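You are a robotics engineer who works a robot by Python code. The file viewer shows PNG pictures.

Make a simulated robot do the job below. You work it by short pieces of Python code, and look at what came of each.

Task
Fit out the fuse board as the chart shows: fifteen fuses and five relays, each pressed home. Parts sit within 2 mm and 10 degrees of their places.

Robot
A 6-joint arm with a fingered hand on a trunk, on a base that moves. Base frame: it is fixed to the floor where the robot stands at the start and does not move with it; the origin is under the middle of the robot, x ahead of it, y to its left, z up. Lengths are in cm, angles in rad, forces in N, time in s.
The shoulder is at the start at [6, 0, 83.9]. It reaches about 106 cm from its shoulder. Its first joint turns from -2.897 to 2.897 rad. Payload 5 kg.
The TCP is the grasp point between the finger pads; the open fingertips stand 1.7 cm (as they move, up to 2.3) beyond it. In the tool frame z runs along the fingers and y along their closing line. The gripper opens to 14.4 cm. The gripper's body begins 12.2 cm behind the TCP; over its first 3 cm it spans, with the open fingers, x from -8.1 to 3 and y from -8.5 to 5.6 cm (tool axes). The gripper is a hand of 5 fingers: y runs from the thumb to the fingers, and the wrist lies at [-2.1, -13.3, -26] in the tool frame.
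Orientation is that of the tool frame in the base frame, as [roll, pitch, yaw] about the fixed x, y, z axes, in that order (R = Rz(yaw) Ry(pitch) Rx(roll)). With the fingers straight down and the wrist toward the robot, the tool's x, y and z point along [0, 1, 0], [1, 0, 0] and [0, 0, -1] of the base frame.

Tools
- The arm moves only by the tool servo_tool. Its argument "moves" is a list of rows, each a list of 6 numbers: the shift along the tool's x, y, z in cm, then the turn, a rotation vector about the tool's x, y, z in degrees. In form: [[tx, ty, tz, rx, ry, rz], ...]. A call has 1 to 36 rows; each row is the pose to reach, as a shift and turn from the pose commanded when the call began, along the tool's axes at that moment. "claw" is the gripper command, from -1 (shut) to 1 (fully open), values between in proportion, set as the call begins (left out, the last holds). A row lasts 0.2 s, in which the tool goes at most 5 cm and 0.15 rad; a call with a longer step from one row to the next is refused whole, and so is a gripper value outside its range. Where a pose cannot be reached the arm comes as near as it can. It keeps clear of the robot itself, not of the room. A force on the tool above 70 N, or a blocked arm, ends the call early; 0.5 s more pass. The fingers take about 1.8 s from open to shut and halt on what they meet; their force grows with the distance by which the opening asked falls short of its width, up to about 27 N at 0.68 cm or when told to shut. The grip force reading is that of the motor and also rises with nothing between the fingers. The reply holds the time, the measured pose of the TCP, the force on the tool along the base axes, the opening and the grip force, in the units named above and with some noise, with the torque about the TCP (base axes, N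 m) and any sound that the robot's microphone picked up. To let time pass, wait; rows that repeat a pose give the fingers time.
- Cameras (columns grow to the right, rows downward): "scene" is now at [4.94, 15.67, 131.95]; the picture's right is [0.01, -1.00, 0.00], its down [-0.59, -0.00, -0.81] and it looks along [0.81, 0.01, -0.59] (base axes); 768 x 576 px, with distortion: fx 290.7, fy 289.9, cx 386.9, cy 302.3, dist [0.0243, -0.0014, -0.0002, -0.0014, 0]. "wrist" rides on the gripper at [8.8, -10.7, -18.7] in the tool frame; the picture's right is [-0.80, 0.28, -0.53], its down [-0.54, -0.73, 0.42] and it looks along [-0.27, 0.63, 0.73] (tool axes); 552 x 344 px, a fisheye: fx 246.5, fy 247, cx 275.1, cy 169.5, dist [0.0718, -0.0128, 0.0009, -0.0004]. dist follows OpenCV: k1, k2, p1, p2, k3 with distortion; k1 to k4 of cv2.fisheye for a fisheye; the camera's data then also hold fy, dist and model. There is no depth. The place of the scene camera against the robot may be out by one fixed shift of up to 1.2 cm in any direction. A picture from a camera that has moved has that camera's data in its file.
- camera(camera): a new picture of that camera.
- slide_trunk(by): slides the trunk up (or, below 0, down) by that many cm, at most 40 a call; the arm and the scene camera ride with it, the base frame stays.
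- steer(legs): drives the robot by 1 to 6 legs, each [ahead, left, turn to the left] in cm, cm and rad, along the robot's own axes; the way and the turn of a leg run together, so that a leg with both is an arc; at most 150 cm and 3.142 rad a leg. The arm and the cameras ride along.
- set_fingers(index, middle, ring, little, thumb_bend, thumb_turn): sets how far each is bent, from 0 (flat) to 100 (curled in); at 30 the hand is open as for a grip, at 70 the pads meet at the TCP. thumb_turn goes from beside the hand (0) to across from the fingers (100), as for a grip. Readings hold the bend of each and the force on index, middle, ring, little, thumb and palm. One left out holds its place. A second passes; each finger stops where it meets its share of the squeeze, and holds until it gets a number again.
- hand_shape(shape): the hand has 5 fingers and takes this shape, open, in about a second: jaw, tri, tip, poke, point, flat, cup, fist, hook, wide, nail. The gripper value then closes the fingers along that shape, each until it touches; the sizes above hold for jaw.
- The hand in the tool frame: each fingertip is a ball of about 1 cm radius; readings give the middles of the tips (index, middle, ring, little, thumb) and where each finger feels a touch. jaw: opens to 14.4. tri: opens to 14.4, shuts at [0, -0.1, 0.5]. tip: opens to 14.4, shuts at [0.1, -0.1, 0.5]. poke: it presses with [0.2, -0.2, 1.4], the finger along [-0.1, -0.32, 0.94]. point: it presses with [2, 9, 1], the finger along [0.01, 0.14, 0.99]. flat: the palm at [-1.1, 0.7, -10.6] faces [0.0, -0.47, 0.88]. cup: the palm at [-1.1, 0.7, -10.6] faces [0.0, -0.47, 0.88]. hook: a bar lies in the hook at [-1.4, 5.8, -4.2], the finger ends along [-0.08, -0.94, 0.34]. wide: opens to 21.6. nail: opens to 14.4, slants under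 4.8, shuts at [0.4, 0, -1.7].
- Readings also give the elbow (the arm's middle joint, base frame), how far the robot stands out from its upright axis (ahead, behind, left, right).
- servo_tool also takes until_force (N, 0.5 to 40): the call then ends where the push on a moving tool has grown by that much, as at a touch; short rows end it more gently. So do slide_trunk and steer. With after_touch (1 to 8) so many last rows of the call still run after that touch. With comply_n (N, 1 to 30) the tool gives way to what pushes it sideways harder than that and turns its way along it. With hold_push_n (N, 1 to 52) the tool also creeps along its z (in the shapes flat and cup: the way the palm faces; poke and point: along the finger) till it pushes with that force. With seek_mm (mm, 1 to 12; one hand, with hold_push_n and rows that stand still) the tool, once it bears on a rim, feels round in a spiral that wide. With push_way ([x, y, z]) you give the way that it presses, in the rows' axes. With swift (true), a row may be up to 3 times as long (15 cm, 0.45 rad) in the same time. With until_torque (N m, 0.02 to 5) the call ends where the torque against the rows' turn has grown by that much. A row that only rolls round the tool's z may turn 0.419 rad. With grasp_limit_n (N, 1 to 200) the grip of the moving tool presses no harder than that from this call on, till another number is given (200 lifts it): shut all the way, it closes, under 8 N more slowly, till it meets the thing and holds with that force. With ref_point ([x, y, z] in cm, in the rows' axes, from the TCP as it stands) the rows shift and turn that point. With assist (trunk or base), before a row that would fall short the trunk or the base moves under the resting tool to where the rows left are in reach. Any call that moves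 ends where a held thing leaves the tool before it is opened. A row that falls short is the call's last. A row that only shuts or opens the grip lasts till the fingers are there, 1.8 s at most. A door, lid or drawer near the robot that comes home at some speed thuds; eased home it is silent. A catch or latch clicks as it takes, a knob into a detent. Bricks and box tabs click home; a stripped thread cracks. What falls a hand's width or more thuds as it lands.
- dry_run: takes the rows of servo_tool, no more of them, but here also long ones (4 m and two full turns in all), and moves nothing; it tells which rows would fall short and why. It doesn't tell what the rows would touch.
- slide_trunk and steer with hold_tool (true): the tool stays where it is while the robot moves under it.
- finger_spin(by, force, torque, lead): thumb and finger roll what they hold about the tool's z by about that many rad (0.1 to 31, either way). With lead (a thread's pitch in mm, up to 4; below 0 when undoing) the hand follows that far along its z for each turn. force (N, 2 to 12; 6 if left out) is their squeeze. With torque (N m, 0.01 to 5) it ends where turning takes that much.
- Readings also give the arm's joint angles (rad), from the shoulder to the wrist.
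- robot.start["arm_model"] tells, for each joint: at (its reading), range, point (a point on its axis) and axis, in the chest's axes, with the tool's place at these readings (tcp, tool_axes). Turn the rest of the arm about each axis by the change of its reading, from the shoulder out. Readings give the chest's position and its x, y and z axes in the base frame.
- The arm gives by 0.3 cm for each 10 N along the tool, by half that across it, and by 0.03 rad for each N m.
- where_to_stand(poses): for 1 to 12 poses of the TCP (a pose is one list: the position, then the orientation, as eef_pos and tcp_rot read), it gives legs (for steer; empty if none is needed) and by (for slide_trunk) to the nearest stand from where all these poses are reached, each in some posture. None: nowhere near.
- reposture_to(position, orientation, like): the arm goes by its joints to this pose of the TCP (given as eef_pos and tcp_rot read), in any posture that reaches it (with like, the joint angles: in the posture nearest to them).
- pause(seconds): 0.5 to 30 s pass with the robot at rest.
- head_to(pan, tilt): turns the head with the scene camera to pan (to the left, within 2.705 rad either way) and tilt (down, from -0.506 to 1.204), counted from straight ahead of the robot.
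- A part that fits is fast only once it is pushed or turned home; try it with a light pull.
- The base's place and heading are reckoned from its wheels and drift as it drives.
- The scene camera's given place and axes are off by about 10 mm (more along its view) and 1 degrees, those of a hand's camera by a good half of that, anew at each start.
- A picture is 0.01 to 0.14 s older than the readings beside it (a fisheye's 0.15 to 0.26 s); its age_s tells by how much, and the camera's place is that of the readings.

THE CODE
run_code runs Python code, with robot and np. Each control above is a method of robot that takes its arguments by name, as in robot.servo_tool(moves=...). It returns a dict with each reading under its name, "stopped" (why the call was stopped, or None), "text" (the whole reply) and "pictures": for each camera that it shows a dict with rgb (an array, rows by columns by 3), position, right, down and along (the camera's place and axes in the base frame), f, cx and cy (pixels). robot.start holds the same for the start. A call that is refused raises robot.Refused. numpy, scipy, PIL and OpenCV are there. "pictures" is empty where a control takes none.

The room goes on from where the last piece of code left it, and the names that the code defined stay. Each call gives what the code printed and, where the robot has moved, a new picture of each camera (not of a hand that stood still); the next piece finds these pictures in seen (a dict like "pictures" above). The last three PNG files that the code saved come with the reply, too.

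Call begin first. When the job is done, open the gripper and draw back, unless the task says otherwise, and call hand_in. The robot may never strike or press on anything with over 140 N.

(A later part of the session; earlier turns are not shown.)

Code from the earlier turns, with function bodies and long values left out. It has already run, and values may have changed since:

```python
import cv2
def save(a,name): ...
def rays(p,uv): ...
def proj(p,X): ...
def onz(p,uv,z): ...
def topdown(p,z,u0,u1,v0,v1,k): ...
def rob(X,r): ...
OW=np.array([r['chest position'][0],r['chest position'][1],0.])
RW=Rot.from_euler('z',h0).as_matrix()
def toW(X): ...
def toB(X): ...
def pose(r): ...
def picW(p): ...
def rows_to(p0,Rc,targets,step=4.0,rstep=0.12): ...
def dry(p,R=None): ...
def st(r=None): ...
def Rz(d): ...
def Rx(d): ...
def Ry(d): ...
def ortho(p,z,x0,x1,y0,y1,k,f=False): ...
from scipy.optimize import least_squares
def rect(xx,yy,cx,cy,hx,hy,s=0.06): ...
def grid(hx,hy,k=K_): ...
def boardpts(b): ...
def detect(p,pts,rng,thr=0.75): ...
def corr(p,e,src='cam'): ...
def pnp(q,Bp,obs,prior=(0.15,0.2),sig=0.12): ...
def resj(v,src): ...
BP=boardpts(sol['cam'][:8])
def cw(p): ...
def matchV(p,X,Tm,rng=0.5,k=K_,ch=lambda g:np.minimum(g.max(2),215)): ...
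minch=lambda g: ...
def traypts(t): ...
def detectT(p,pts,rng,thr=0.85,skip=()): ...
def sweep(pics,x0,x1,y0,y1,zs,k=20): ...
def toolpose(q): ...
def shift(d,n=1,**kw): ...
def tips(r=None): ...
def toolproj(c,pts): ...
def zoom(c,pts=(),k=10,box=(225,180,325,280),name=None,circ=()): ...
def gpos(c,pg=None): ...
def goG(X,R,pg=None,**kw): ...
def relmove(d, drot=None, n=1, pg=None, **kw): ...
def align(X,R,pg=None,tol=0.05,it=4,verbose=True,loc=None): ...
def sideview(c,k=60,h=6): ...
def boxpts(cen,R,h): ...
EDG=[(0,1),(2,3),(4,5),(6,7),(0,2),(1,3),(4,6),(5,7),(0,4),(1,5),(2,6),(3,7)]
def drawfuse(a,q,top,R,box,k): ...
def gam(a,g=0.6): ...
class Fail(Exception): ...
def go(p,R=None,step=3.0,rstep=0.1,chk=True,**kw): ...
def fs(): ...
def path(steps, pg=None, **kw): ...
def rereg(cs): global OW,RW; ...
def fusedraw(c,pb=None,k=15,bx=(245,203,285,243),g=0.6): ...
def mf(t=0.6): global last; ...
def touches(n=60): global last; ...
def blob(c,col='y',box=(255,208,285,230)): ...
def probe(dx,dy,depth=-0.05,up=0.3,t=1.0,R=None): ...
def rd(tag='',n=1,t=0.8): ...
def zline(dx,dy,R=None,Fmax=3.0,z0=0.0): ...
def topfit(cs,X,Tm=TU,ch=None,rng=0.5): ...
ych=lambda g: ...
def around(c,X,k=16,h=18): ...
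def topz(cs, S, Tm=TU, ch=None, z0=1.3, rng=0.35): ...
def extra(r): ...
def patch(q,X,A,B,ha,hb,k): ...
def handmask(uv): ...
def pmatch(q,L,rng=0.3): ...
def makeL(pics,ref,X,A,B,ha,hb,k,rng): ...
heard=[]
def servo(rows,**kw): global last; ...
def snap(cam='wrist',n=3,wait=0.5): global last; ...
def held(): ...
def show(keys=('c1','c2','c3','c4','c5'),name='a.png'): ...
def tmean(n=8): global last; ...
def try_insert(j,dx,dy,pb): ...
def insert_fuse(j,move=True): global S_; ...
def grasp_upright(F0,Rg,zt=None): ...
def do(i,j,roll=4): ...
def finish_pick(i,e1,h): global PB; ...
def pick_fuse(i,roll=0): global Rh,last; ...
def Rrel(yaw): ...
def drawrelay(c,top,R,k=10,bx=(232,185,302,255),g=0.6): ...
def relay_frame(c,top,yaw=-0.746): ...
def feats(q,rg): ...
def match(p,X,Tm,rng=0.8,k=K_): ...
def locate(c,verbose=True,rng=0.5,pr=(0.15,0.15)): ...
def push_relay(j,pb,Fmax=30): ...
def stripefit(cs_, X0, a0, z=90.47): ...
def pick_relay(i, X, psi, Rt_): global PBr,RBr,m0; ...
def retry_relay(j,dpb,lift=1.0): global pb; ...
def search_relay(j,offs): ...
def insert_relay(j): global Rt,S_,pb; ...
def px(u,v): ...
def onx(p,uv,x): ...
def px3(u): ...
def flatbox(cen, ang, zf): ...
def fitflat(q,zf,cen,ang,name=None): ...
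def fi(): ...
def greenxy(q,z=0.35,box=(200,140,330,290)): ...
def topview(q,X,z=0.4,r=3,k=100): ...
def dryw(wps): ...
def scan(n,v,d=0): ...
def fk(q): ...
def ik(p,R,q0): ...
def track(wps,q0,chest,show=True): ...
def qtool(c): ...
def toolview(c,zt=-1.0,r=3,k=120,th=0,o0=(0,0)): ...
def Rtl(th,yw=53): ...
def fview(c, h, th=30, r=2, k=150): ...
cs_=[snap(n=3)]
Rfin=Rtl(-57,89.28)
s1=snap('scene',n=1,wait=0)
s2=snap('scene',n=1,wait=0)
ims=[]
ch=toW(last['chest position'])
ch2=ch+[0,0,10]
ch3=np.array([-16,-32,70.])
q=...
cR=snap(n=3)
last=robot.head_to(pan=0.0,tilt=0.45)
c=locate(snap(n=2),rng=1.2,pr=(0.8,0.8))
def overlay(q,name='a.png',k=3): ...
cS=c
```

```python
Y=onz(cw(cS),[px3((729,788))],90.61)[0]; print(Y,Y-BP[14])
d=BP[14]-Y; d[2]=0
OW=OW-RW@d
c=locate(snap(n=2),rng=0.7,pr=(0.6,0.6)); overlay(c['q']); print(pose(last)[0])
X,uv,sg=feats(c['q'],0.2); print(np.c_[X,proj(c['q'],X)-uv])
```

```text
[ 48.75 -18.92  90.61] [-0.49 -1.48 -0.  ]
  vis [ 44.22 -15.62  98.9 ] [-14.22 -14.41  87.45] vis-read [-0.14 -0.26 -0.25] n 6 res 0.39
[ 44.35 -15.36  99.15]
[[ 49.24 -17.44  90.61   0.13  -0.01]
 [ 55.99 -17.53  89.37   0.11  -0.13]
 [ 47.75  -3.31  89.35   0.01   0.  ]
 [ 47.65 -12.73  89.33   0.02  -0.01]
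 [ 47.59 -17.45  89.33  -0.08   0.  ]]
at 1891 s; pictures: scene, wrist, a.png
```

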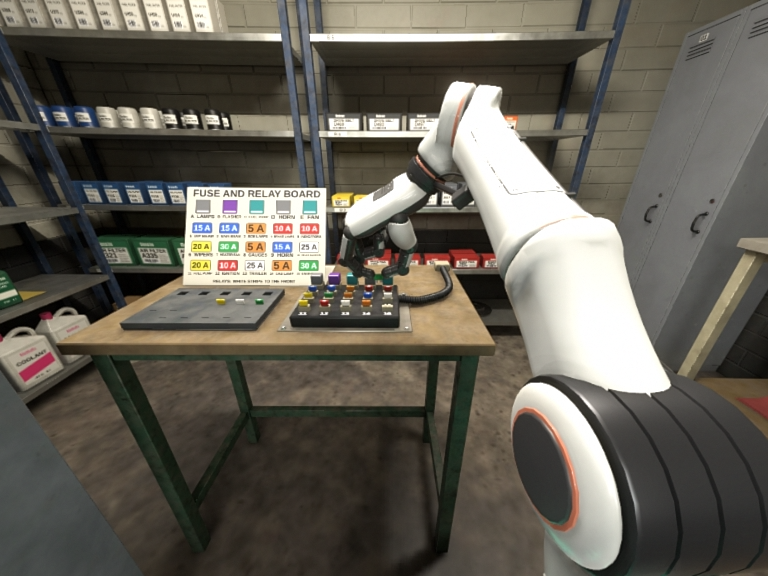

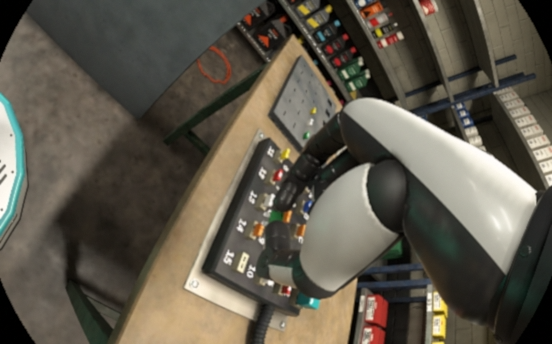

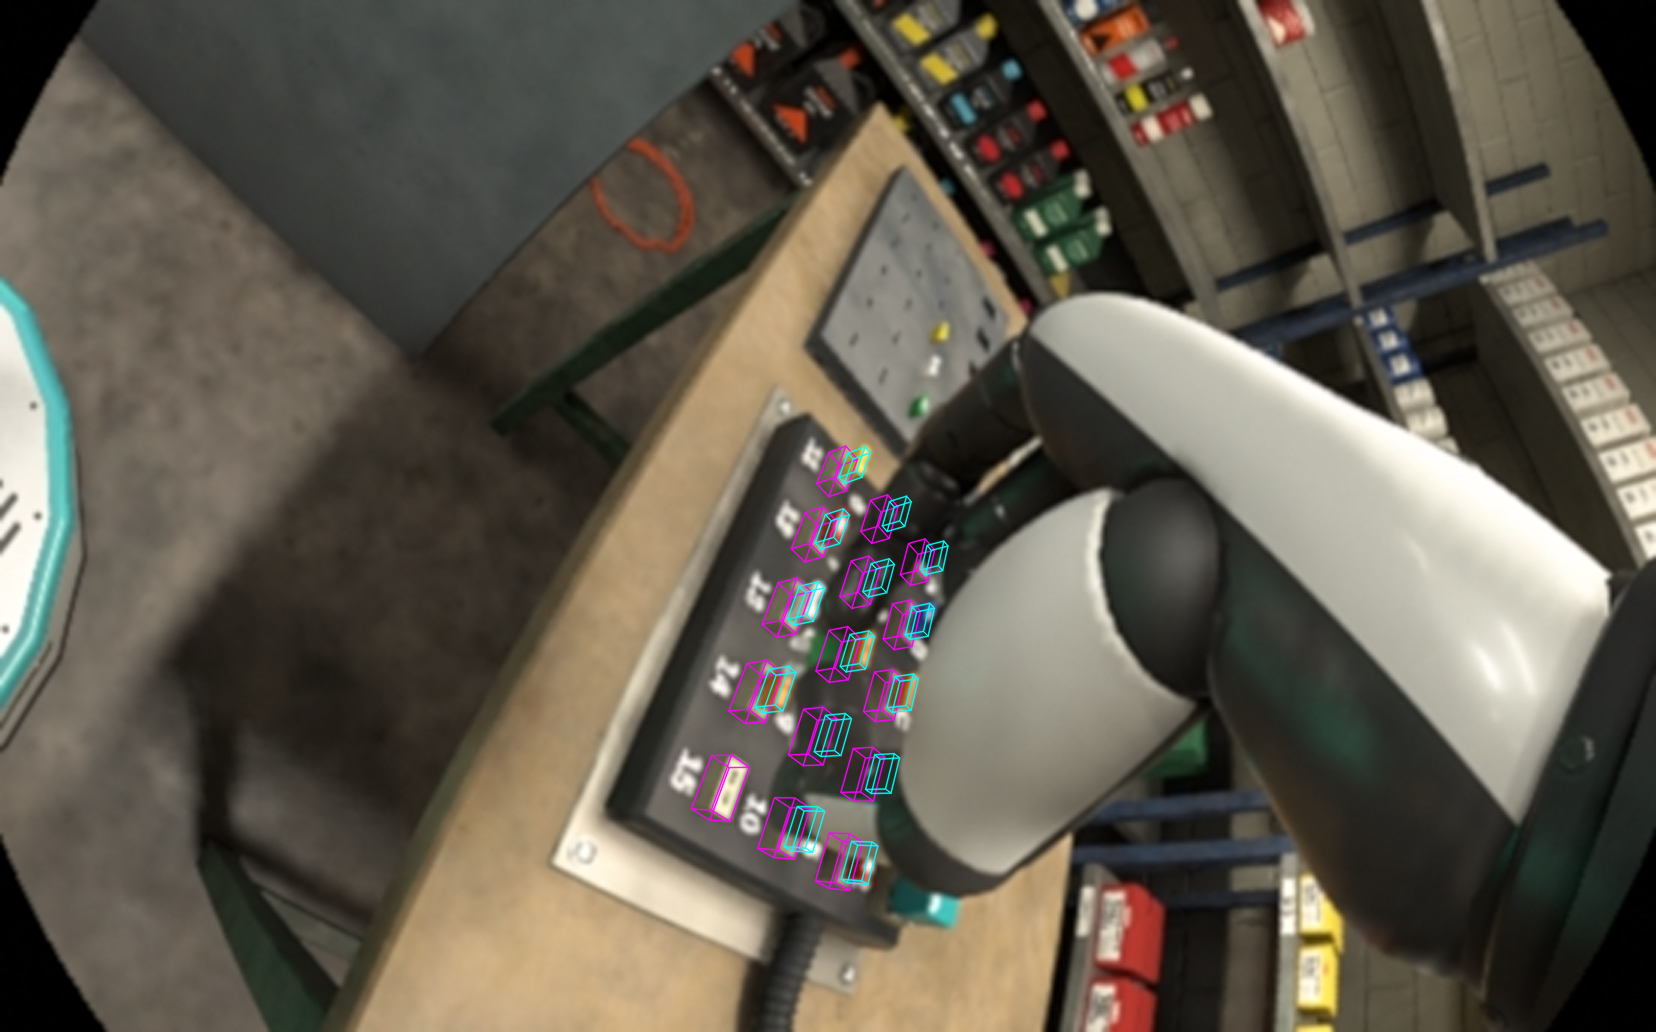

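```python
rereg([c])
tt=np.radians(33); FD=np.array([np.cos(tt),0,np.sin(tt)]); FN=np.array([np.sin(tt),0,-np.cos(tt)])
PT=np.array([-0.2,-0.19,-0.7])+FD*1.55+FN*0.07; print(PT)
vs_=[]
for th,X_ in ((-20,[47,-17.4,96.5]),(-30,[48,-17.4,95.5]),(-40,[48.5,-17.4,95]),(-49,[49,-17.4,94.5]),(-57,[49.2,-17.44,94])):
    goG(X_,Rtl(th,89.28),PT,step=1.5,rstep=0.05); assert held()
    c=locate(snap(n=2),rng=0.5,pr=(0.25,0.25)); vs_.append(c)
st(); fi(); overlay(c['q'])
save(np.hstack([fview(c_,0.25,k=120) for c_ in (cR,vs_[2],c)]),'b.png')
```

```text
rereg [ 0.21 -0.58  0.  ] 1.1973211101625876
[ 1.14 -0.19  0.09]
  vis [ 47.89 -17.22  96.71] [-15.36 -15.54  87.98] vis-read [-0.16  0.13  0.01] n 7 res 0.51
  vis [ 48.86 -17.09  96.1 ] [-23.35 -23.48  86.8 ] vis-read [-0.11  0.13 -0.28] n 8 res 0.48
  vis [ 49.11 -17.14  95.61] [-31.46 -30.88  84.96] vis-read [-0.2   0.05 -0.07] n 6 res 0.65
  vis [ 49.45 -17.17  95.21] [-38.66 -38.3   83.21] vis-read [-0.11  0.05 -0.16] n 6 res 0.47
  vis [ 49.62 -17.22  94.94] [-44.02 -44.55  81.22] vis-read [-0.24 -0.02 -0.1 ] n 10 res 0.23
t 1899.1 p [ 49.86 -17.2   95.04] rot [-44.16 -44.37  81.53] F [-0.65  0.25  0.1 ] gap 0.91 gf 7.9 q [-0.037, -0.175, 0.0, 1.705, 0.637, 0.96, -2.485] elbow [-11.58 -32.69 105.54] chest [-15.36 -32.55  69.84] stop None
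   t 1899.1 p [ 49.86 -17.2   95.04] F [ 0.04 -0.26  0.12] ff 7.6 7.1 touch [-0.24, 0.77, -0.79] [-0.35, -1.09, -0.73] tips [0.42, 1.38, -1.42] [0.31, -1.92, -1.83] None
at 1899 s; pictures: scene, wrist, a.png, b.png
```

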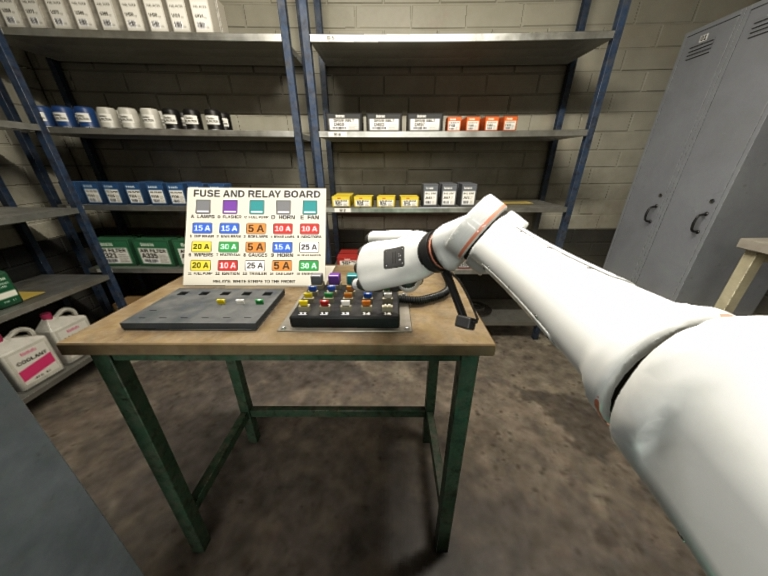

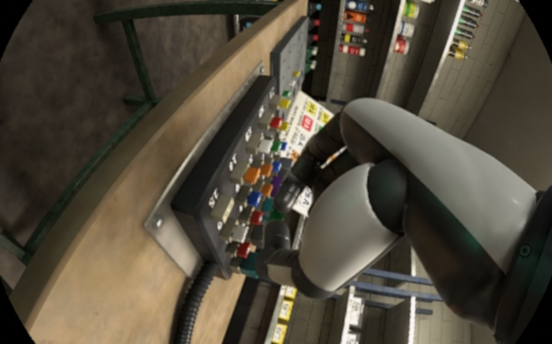

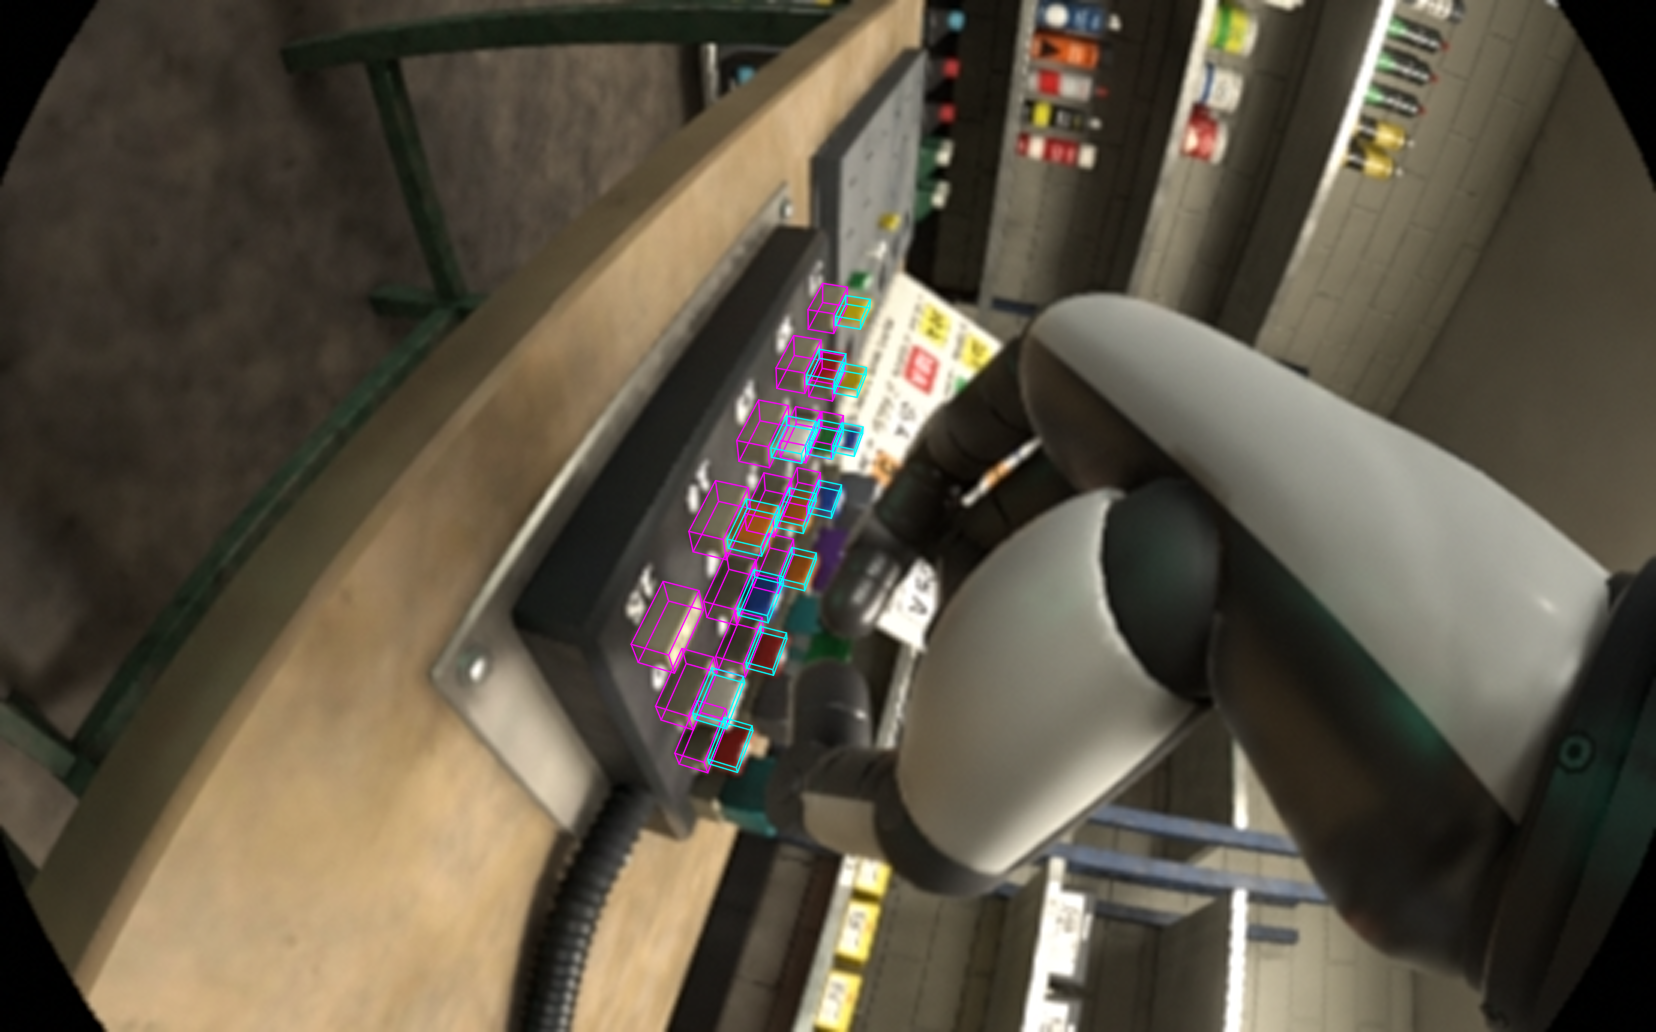

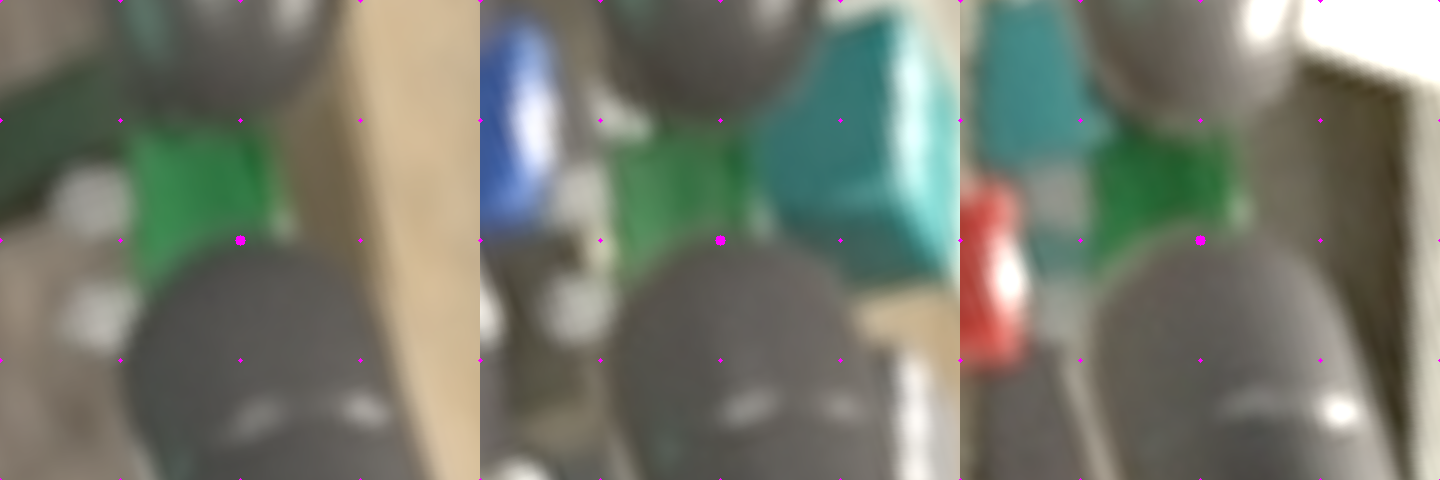

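```python
rereg(vs_[1:])
S_=BP[14].copy(); Rfin=Rtl(-57,89.28)
def loc2(c,verbose=False): return locate(c,verbose,rng=0.4,pr=(0.15,0.2))
goG(S_+[0,0,1.8],Rfin,PT,step=1); c=loc2(snap(n=3),True); print(gpos(c,PT)-S_)
m=tmean(10); print(m,m.mean(0))
c=align(S_+[0,0,0.7],Rfin,PT,tol=0.06,loc=loc2) if np.linalg.norm(gpos(c,PT)-S_-[0,0,0.7])<1.19 else None
if c is None:
    shift([0,0,-0.6],2); c=align(S_+[0,0,0.7],Rfin,PT,tol=0.06,loc=loc2)
c=loc2(snap(n=6),True); print(gpos(c,PT)-S_); fi()
def sview(c,dx=0,r=2.0,k=200,draw=True):
    # the upright plane through the slot: left = +y, up = +z
    q=c['q']; ys=r-(np.arange(int(2*r*k))+.5)/k; yy,zz=np.meshgrid(ys,ys); Rb=Rz(-0.72)
    X=S_+np.stack([np.full_like(yy,dx),yy,zz+0.6],-1).reshape(-1,3)@Rb.T
    uv=proj(q,X).reshape(yy.shape+(2,)).astype(np.float32); o=gam(np.clip(cv2.remap(c['f32'],uv[...,0],uv[...,1],cv2.INTER_CUBIC)*1.3,0,255),0.7)
    def P2(X):
        n=Rb[:,0]; d=np.atleast_2d(X)-q['position']; t=((S_+dx*n-q['position'])@n)/(d@n); Y=(q['position']+d*t[:,None]-S_)@Rb
        return np.round(np.c_[(r-Y[:,1])*k,(r-(Y[:,2]-0.6))*k]).astype(int)
    if draw:
        uv=P2(S_+np.array([[-.56,-1.25,0],[-.56,1.25,0],[.56,1.25,0],[.56,-1.25,0]])@Rb.T); cv2.polylines(o,[uv.astype(np.int32)],True,(255,0,255),1)
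        for s in (-1,1): uv=P2(S_+np.array([[0,s*0.2,0],[0,s*0.73,0]])@Rb.T); cv2.line(o,tuple(uv[0]),tuple(uv[1]),(255,0,0),1)
        for s in (-1,1):
            B=PT+np.array([[0,s*0.2,0],[0,s*0.72,0],[0,s*0.72,0],[0,s*0.2,0]])-np.outer([0,0,.65,.65],FD)
            cv2.polylines(o,[P2(c['vp']+B@c['vR'].T).astype(np.int32)],True,(0,255,255),1)
    return o
save(np.hstack([sview(c,draw=False),sview(c)]),'a.png'); save(np.hstack([fview(c_,0.25,k=150) for c_ in (cR,c)]),'b.png')
```

```text
rereg [-0.05  0.14  0.  ] -0.16276245925298372
  vis [ 49.55 -17.42  93.35] [-44.8  -44.26  80.9 ] vis-read [-0.34 -0.15 -0.12] n 5 res 0.21
[-0.24 -0.16  1.74]
[[-0.22  0.8  -0.79]
 [-0.3  -1.13 -0.71]] [-0.26 -0.16 -0.75]
   align err [ 0.24  0.16 -1.04] [-0.1   0.26  0.17] 4
few landmarks 2
   align err [-0.   -0.01  0.06] [ 0.25 -0.2   0.17] 2
  vis [ 49.74 -17.18  92.3 ] [-44.61 -43.88  81.15] vis-read [-0.32 -0.11 -0.2 ] n 3 res 0.1
[-0.05  0.08  0.69]
   t 1907.6 p [ 50.06 -17.07  92.5 ] F [ 0.7   0.28 -0.12] ff 7.7 7.1 touch [-0.21, 0.75, -0.83] [-0.39, -1.07, -0.69] tips [0.42, 1.38, -1.42] [0.31, -1.92, -1.83] None
at 1908 s; pictures: scene, wrist, a.png, b.png
```

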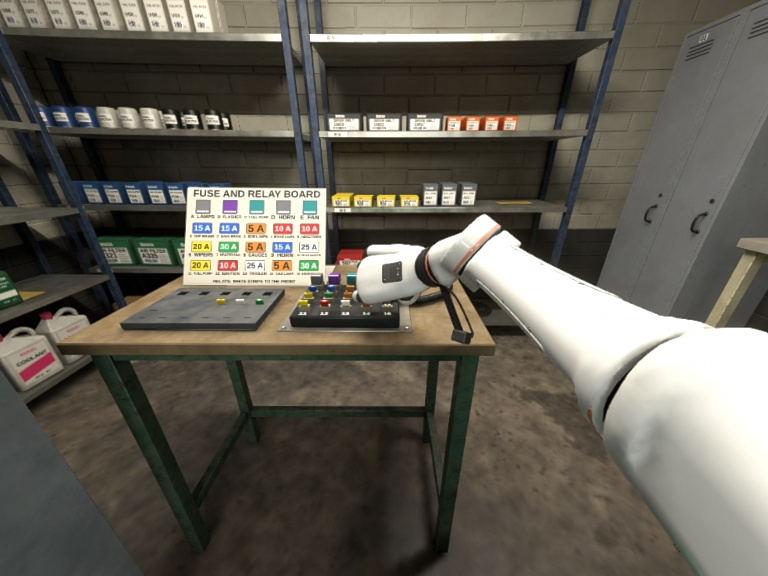

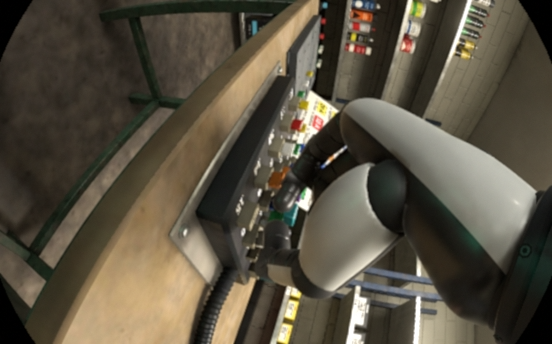

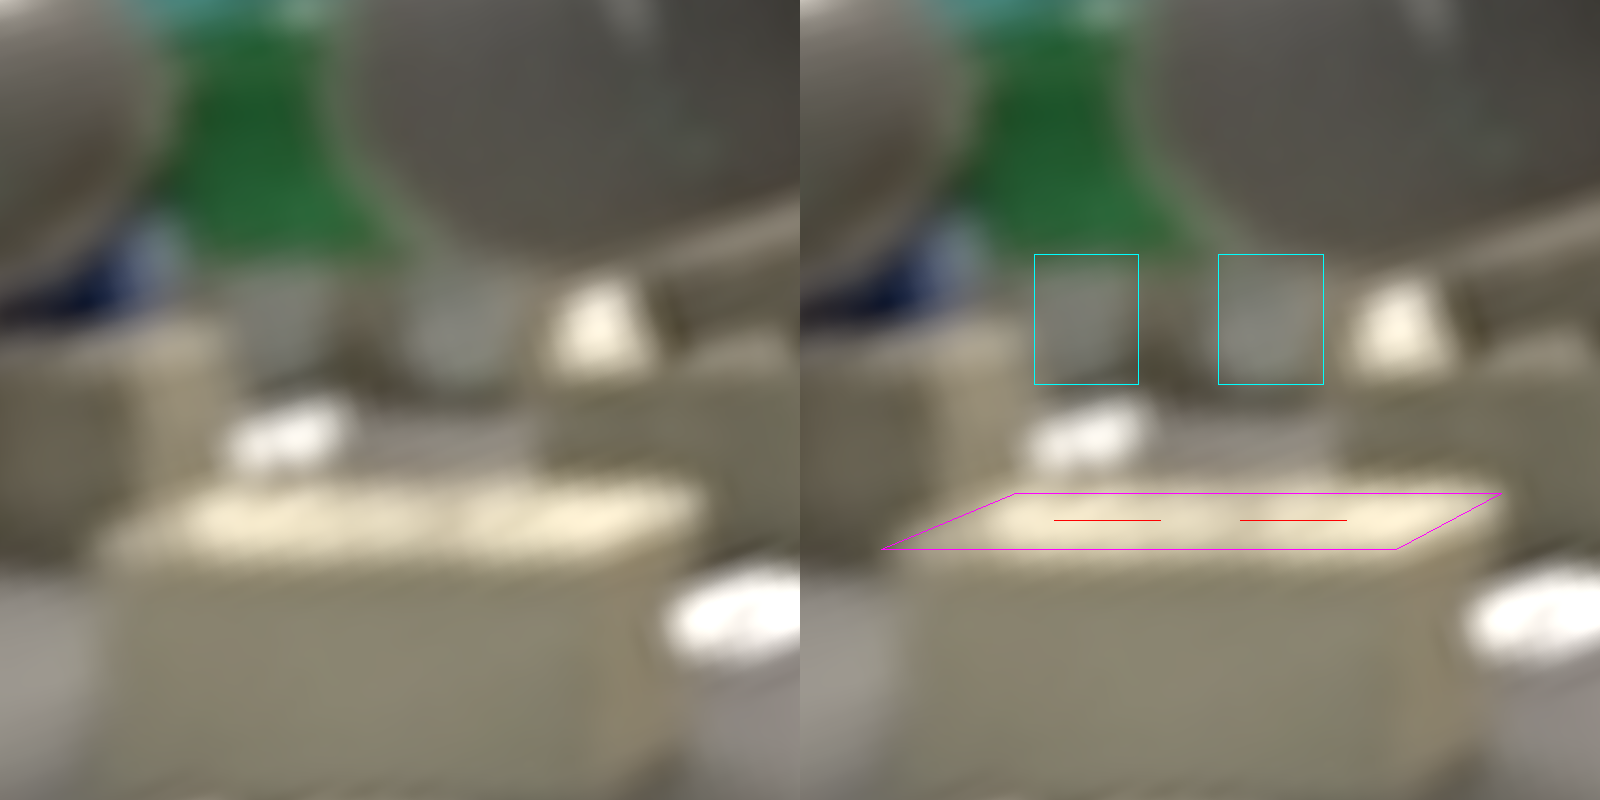

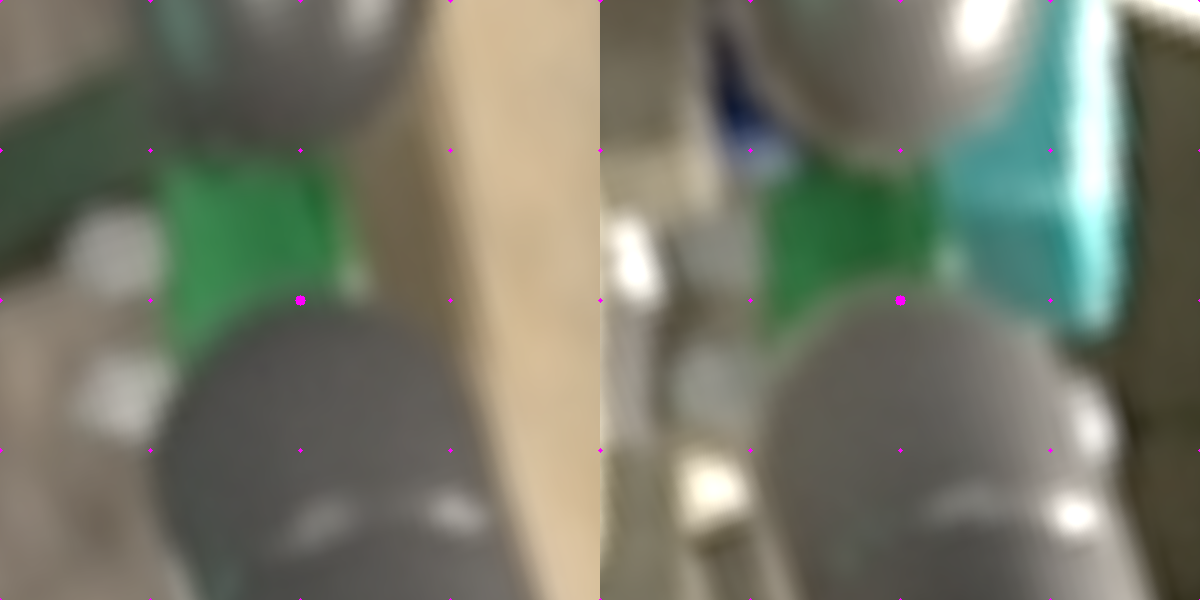

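```python
cref=c
def rayhit(o,d):
    best=np.full(len(d),160.0); Rb=Rz(-0.72)
    def box(cen,h):
        oo=(o-cen)@Rb; dd=d@Rb; t1=(-np.array(h)-oo)/dd; t2=(np.array(h)-oo)/dd
        tn=np.minimum(t1,t2).max(1); tf=np.maximum(t1,t2).min(1); ok=(tn<tf)&(tn>0); best[ok]=np.minimum(best[ok],tn[ok])
    box(np.array([67,7,84.3]),[24.7,45,1.5]); box(np.array([56.5,-8.1,87.6]),[10.1,11.5,1.74]); box(np.array([55.8,26,86.9]),[9.2,14,1.07])
    for i in range(15):
        box(BP[i]-[0,0,0.635],[0.56,1.25,0.635])
        if i<14: box(BP[i]+[0,0,0.615],[0.25,0.97,0.615])
    n=np.array([-np.cos(np.radians(30)),0,0.5]); t=((np.array([71.5,20,86])-o)@n)/(d@n); X=o+d*t[:,None]; ok=(t>0)&(X[:,1]>3)&(X[:,1]<44)&(X[:,2]>86)&(X[:,2]<113); best[ok]=np.minimum(best[ok],t[ok])
    t=-o[2]/d[:,2]; ok=(t>0); best[ok]=np.minimum(best[ok],t[ok])
    return best
def gray8(c):
    g=c['f32'].mean(2); g=np.log(g+12); g=g-cv2.GaussianBlur(g,(0,0),5); return np.clip(128+g*110,0,255).astype(np.uint8)
def mkref(c):
    g=gray8(c); yy,xx=np.mgrid[:344,:552]; hm=handmask(np.c_[xx.ravel(),yy.ravel()].astype(float)).reshape(344,552).astype(np.uint8)
    cv2.fillPoly(hm,[np.array([[258,205],[275,180],[335,105],[350,95],[420,115],[552,185],[552,344],[490,344],[400,240],[330,300],[250,275]])],1)
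    m=1-cv2.dilate(hm,np.ones((17,17),np.uint8)); m[:14]=0; m[-14:]=0; m[(xx-275)**2+(yy-170)**2>255**2]=0
    p=cv2.goodFeaturesToTrack(g,160,0.04,6,mask=m*255,blockSize=5).reshape(-1,2)
    q=c['q']; d=rays(q,p); d/=np.linalg.norm(d,axis=1)[:,None]; t=rayhit(q['position'],d)
    return dict(g=g,p=p,X=q['position']+d*t[:,None],t=t,c=c)
def loc3(c,verbose=False,ref=None):
    ref=REF if ref is None else ref; q0=cw(c); q0['position']=q0['position']+(ref['c']['q']['position']-cw(ref['c'])['position']); g=gray8(c); q=q0
    for it in range(2):
        u0=proj(q,ref['X']).astype(np.float32)
        u,s_,e_=cv2.calcOpticalFlowPyrLK(ref['g'],g,ref['p'].reshape(-1,1,2),u0.reshape(-1,1,2).copy(),winSize=(11,11),maxLevel=1 if it==0 else 0,flags=cv2.OPTFLOW_USE_INITIAL_FLOW,criteria=(3,40,0.003))
        u=u.reshape(-1,2); ok=(s_.ravel()>0)&(np.linalg.norm(u-u0,axis=1)<(5 if it==0 else 1.5))
        def res(e): return np.r_[((proj(corr(q0,e),ref['X'][ok])-u[ok])/0.12).ravel(),e[:3]/0.4,e[3:]/0.5]
        s=least_squares(res,np.zeros(6),loss='soft_l1'); s=least_squares(res,s.x,loss='cauchy',f_scale=1.5); q=corr(q0,s.x)
    c['q']=q; c['vp'],c['vR']=toolpose(q); c['n']=int(ok.sum())
    if verbose: print('  tip',gpos(c,PT)-S_,'vis-read',c['vp']-c['tp'],'n',c['n'],'res',np.median(np.abs(s.fun[:-6])).round(2))
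    return c
REF=mkref(cref); a=cv2.resize(cref['rgb'],None,fx=2,fy=2)
for p_,t_ in zip(REF['p'],REF['t']): cv2.circle(a,tuple(((p_+.5)*2).astype(int)),3,(255,0,0) if t_<30 else (255,255,0) if t_<80 else (0,255,255),1)
save(a,'a.png'); print(len(REF['p']))
for v in vs_[-1:]:
    o=gpos(v,PT)-S_; v2=loc3(dict(v),True); print('was',o)
c=loc3(snap(n=2),True)
shift([0.05,-0.11,0]); c=loc3(snap(n=2),True)
shift([0,0,-0.35]); c=loc3(snap(n=3),True); fi()
save(np.hstack([sview(c,draw=False),sview(c)]),'b.png')
```

```text
113
  tip [-0.32 -0.05  3.5 ] vis-read [-0.38 -0.11  0.07] n 85 res 1.09
was [-0.17  0.04  3.33]
  tip [-0.06  0.08  0.69] vis-read [-0.31 -0.11 -0.2 ] n 113 res 0.11
  tip [ 0.07 -0.02  0.65] vis-read [-0.31 -0.15 -0.15] n 113 res 0.44
  tip [0.03 0.01 0.29] vis-read [-0.29 -0.05 -0.13] n 111 res 0.6
   t 1910.4 p [ 50.12 -17.2   92.03] F [-0.17 -0.22  0.04] ff 7.7 7.1 touch [-0.15, 0.85, -0.82] [-0.35, -1.08, -0.68] tips [0.42, 1.38, -1.42] [0.31, -1.92, -1.83] None
at 1910 s; pictures: scene, wrist, a.png, b.png
```

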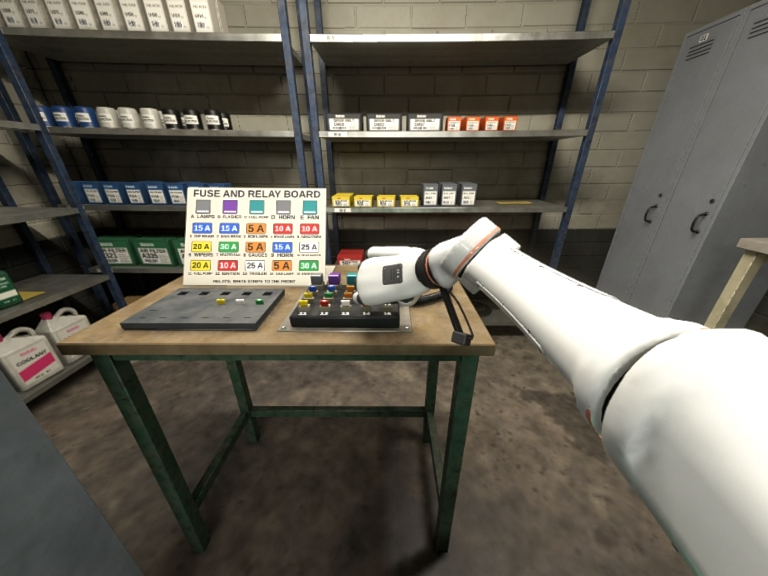

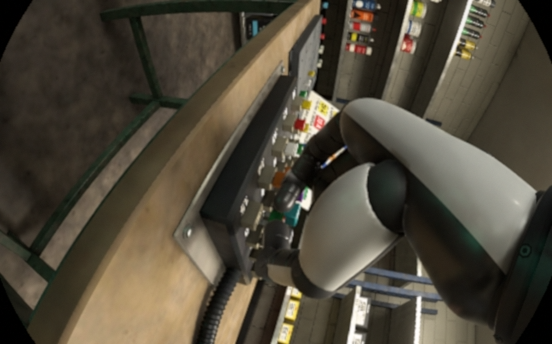

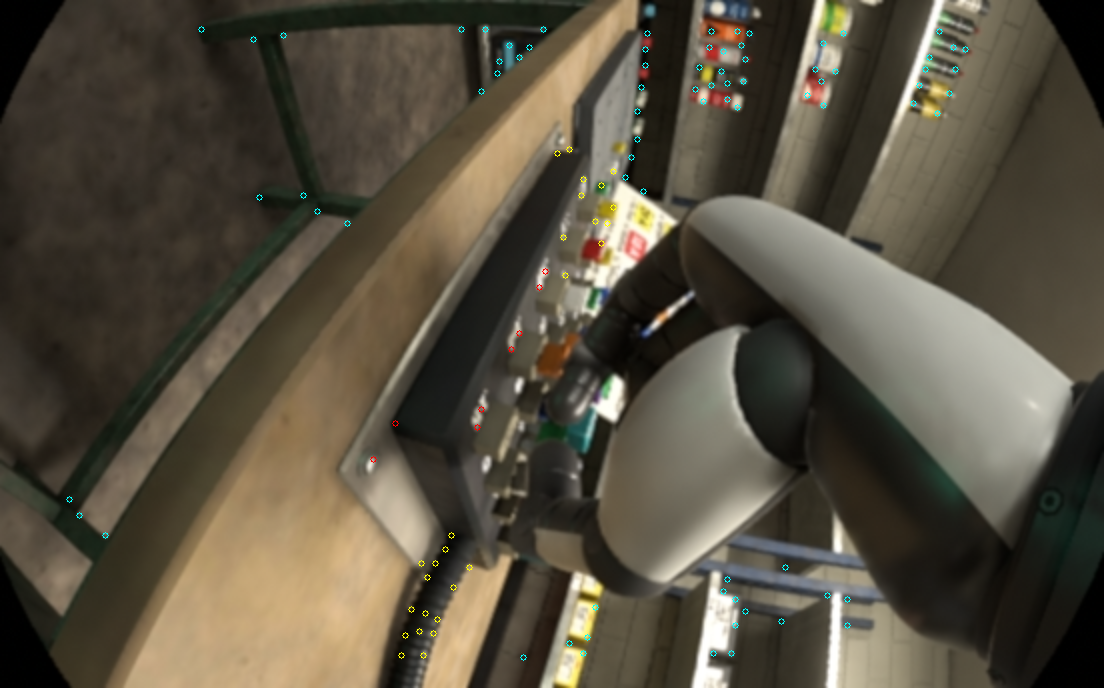

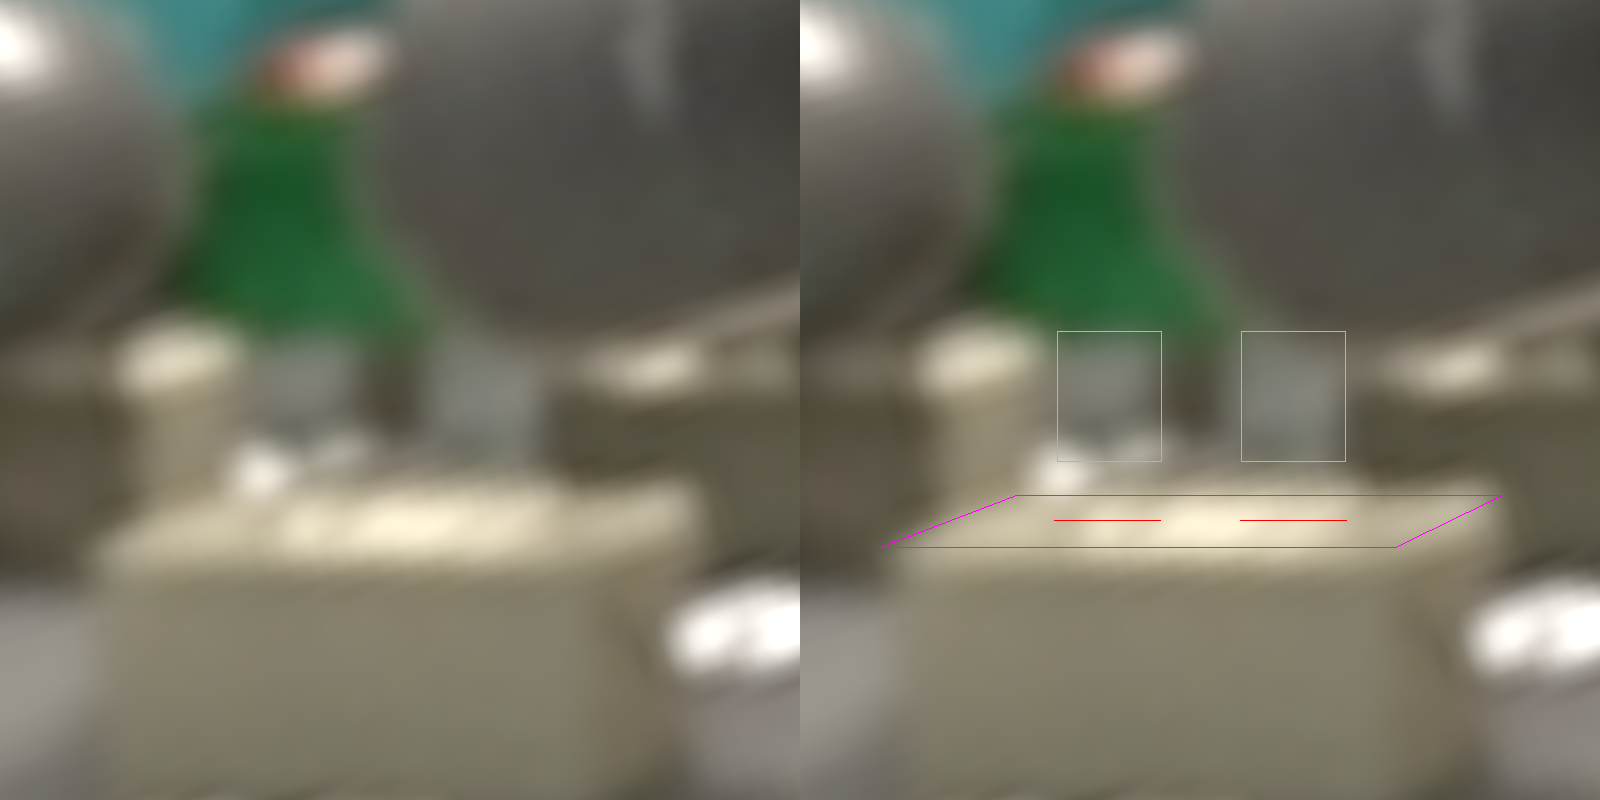

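```python
def descend(dx,dy,Fmax=3.0,zmin=-0.4,step=0.1,pre=True):
    if pre:
        for k in range(4):
            c=loc3(snap(n=2)); e=S_+[dx,dy,0.25]-gpos(c,PT)
            if np.abs(e[:2]).max()<0.04 and abs(e[2])<0.1: break
            shift(e*(1 if k==0 else 0.8))
    out=[]
    for k in range(14):
        c=loc3(snap(n=2)); F=np.array(last['mean force'])@RW; g=gpos(c,PT)-S_; t=last.get('touch') or [None]*5
        print('  tip',g,'F',F,'ff',last['finger forces'][0],last['finger forces'][4],t[0],t[4]); out.append(c)
        if F[2]>Fmax or g[2]<zmin or not held(): break
        shift(np.r_[np.clip((np.array([dx,dy])-g[:2])*0.5,-0.03,0.03) if F[2]<0.5 else [0,0],-step])
    return out
o1=descend(-0.05,-0.06)
save(np.hstack([sview(c_,k=120,draw=False) for c_ in o1[-4:]]),'a.png'); save(np.hstack([sview(o1[-1],draw=False),sview(o1[-1])]),'b.png')
```

```text
tip [-0.03 -0.07  0.3 ] F [-0.37  0.12  0.11] ff 7.9 7.0 [-0.21, 0.76, -0.73] [-0.37, -1.08, -0.74]
  tip [ 0.02 -0.    0.21] F [-0.22  0.26  0.16] ff 8.0 7.0 [-0.12, 0.82, -0.68] [-0.29, -1.05, -0.7]
  tip [-0.03 -0.05  0.07] F [0.16 0.03 0.98] ff 8.3 7.0 [-0.26, 0.78, -0.71] [-0.32, -1.05, -0.65]
  tip [-0.   -0.08  0.03] F [-0.07  0.52  0.91] ff 8.5 6.8 [-0.16, 0.8, -0.72] [-0.31, -1.09, -0.72]
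  tip [-0.09 -0.1  -0.03] F [0.75 0.41 2.59] ff 8.7 6.8 [-0.2, 0.77, -0.71] [-0.33, -1.09, -0.73]
  tip [-0.03 -0.11 -0.08] F [0.97 1.45 3.61] ff 8.8 6.8 [-0.18, 0.74, -0.77] [-0.31, -1.03, -0.69]
at 1918 s; pictures: scene, wrist, a.png, b.png
```

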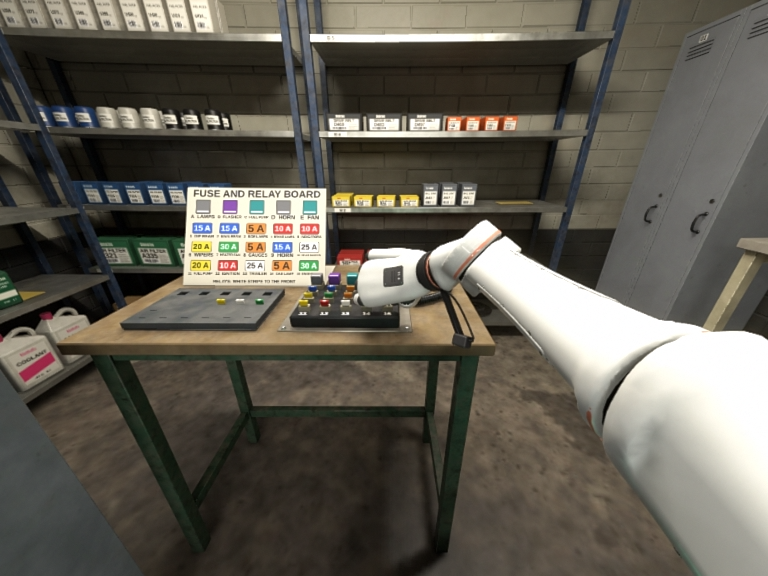

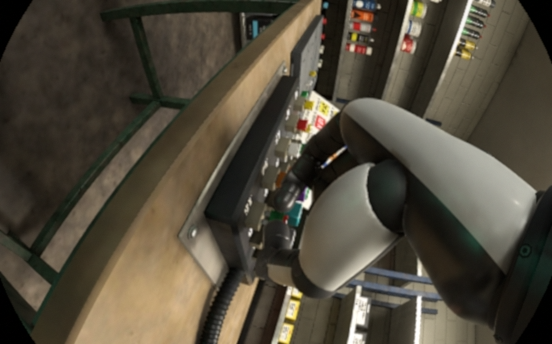

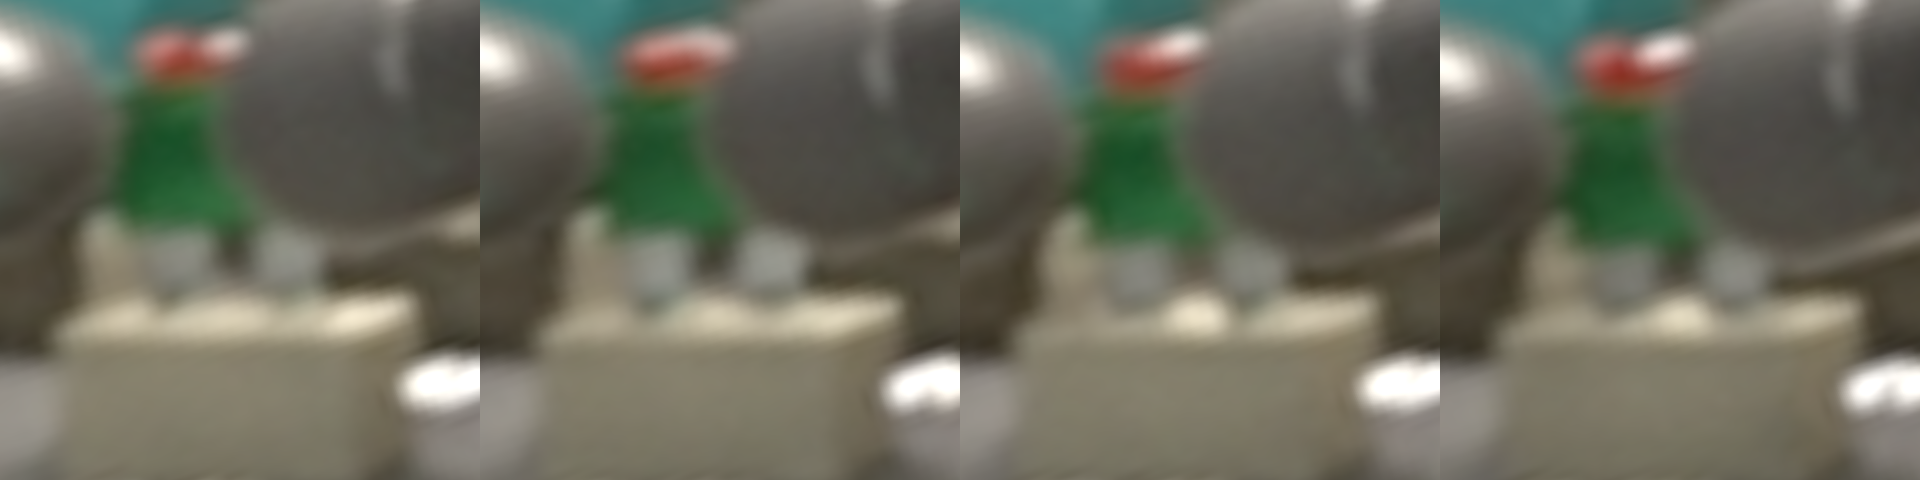

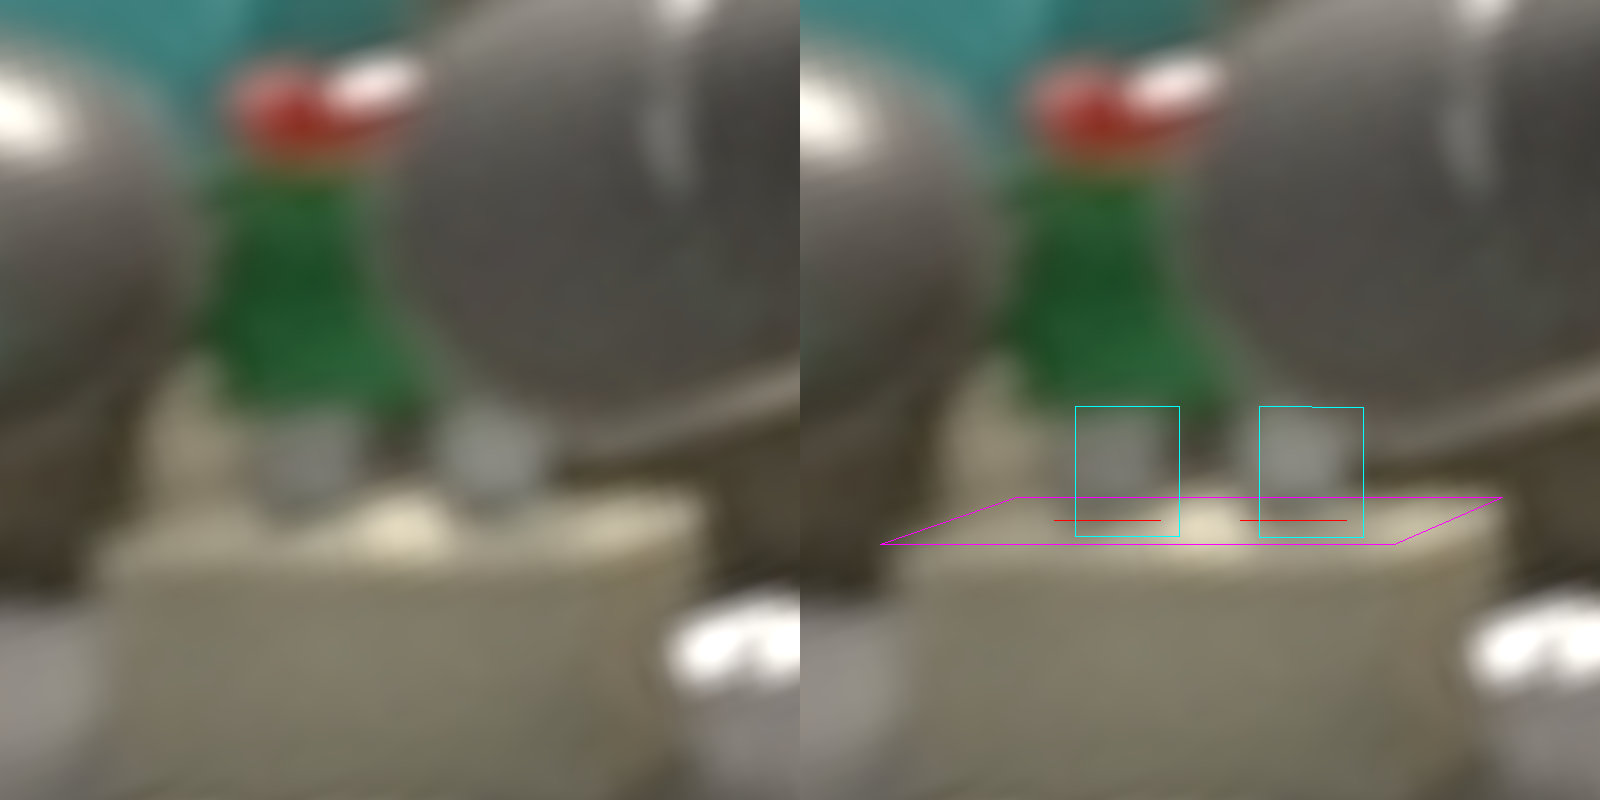

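```python
servo([[0]*6]*2,grasp_limit_n=10)
def push(Fmax,zmin,step=0.12,n=10):
    out=[]; n0=len(heard)
    for k in range(n):
        c=loc3(snap(n=2)); F=np.array(last['mean force'])@RW; g=gpos(c,PT)-S_; t=last.get('touch') or [None]*5
        print('  tip',g,'F',F,'ff',last['finger forces'][0],last['finger forces'][4],t[0],t[4]); out.append(c)
        if F[2]>Fmax or g[2]<zmin or not held() or len(heard)>n0: break
        shift(np.r_[np.clip(F[:2]*0.03,-0.05,0.05),-step])
    return out
o2=push(6.5,-0.5)
save(np.hstack([sview(c_,k=120,draw=False) for c_ in o2[-4:]]),'a.png'); save(np.hstack([sview(o2[-1],draw=False),sview(o2[-1])]),'b.png')
```

```text
tip [-0.03 -0.15 -0.09] F [0.31 0.15 4.14] ff 9.5 8.5 [-0.2, 0.79, -0.75] [-0.22, -1.1, -0.74]
  tip [-0.04 -0.13 -0.13] F [0.61 0.6  5.27] ff 9.6 8.2 [-0.21, 0.8, -0.77] [-0.39, -1.0, -0.77]
  tip [-0.04 -0.15 -0.43] F [-0.47  0.43  2.74] ff 9.1 7.5 [-0.22, 0.79, -0.71] [-0.29, -1.07, -0.58]
  tip [ 0.02 -0.16 -0.5 ] F [-0.93 -0.9   3.72] ff 8.5 8.4 [-0.17, 0.81, -0.8] [-0.27, -1.01, -0.57]
at 1922 s; pictures: scene, wrist, a.png, b.png
```

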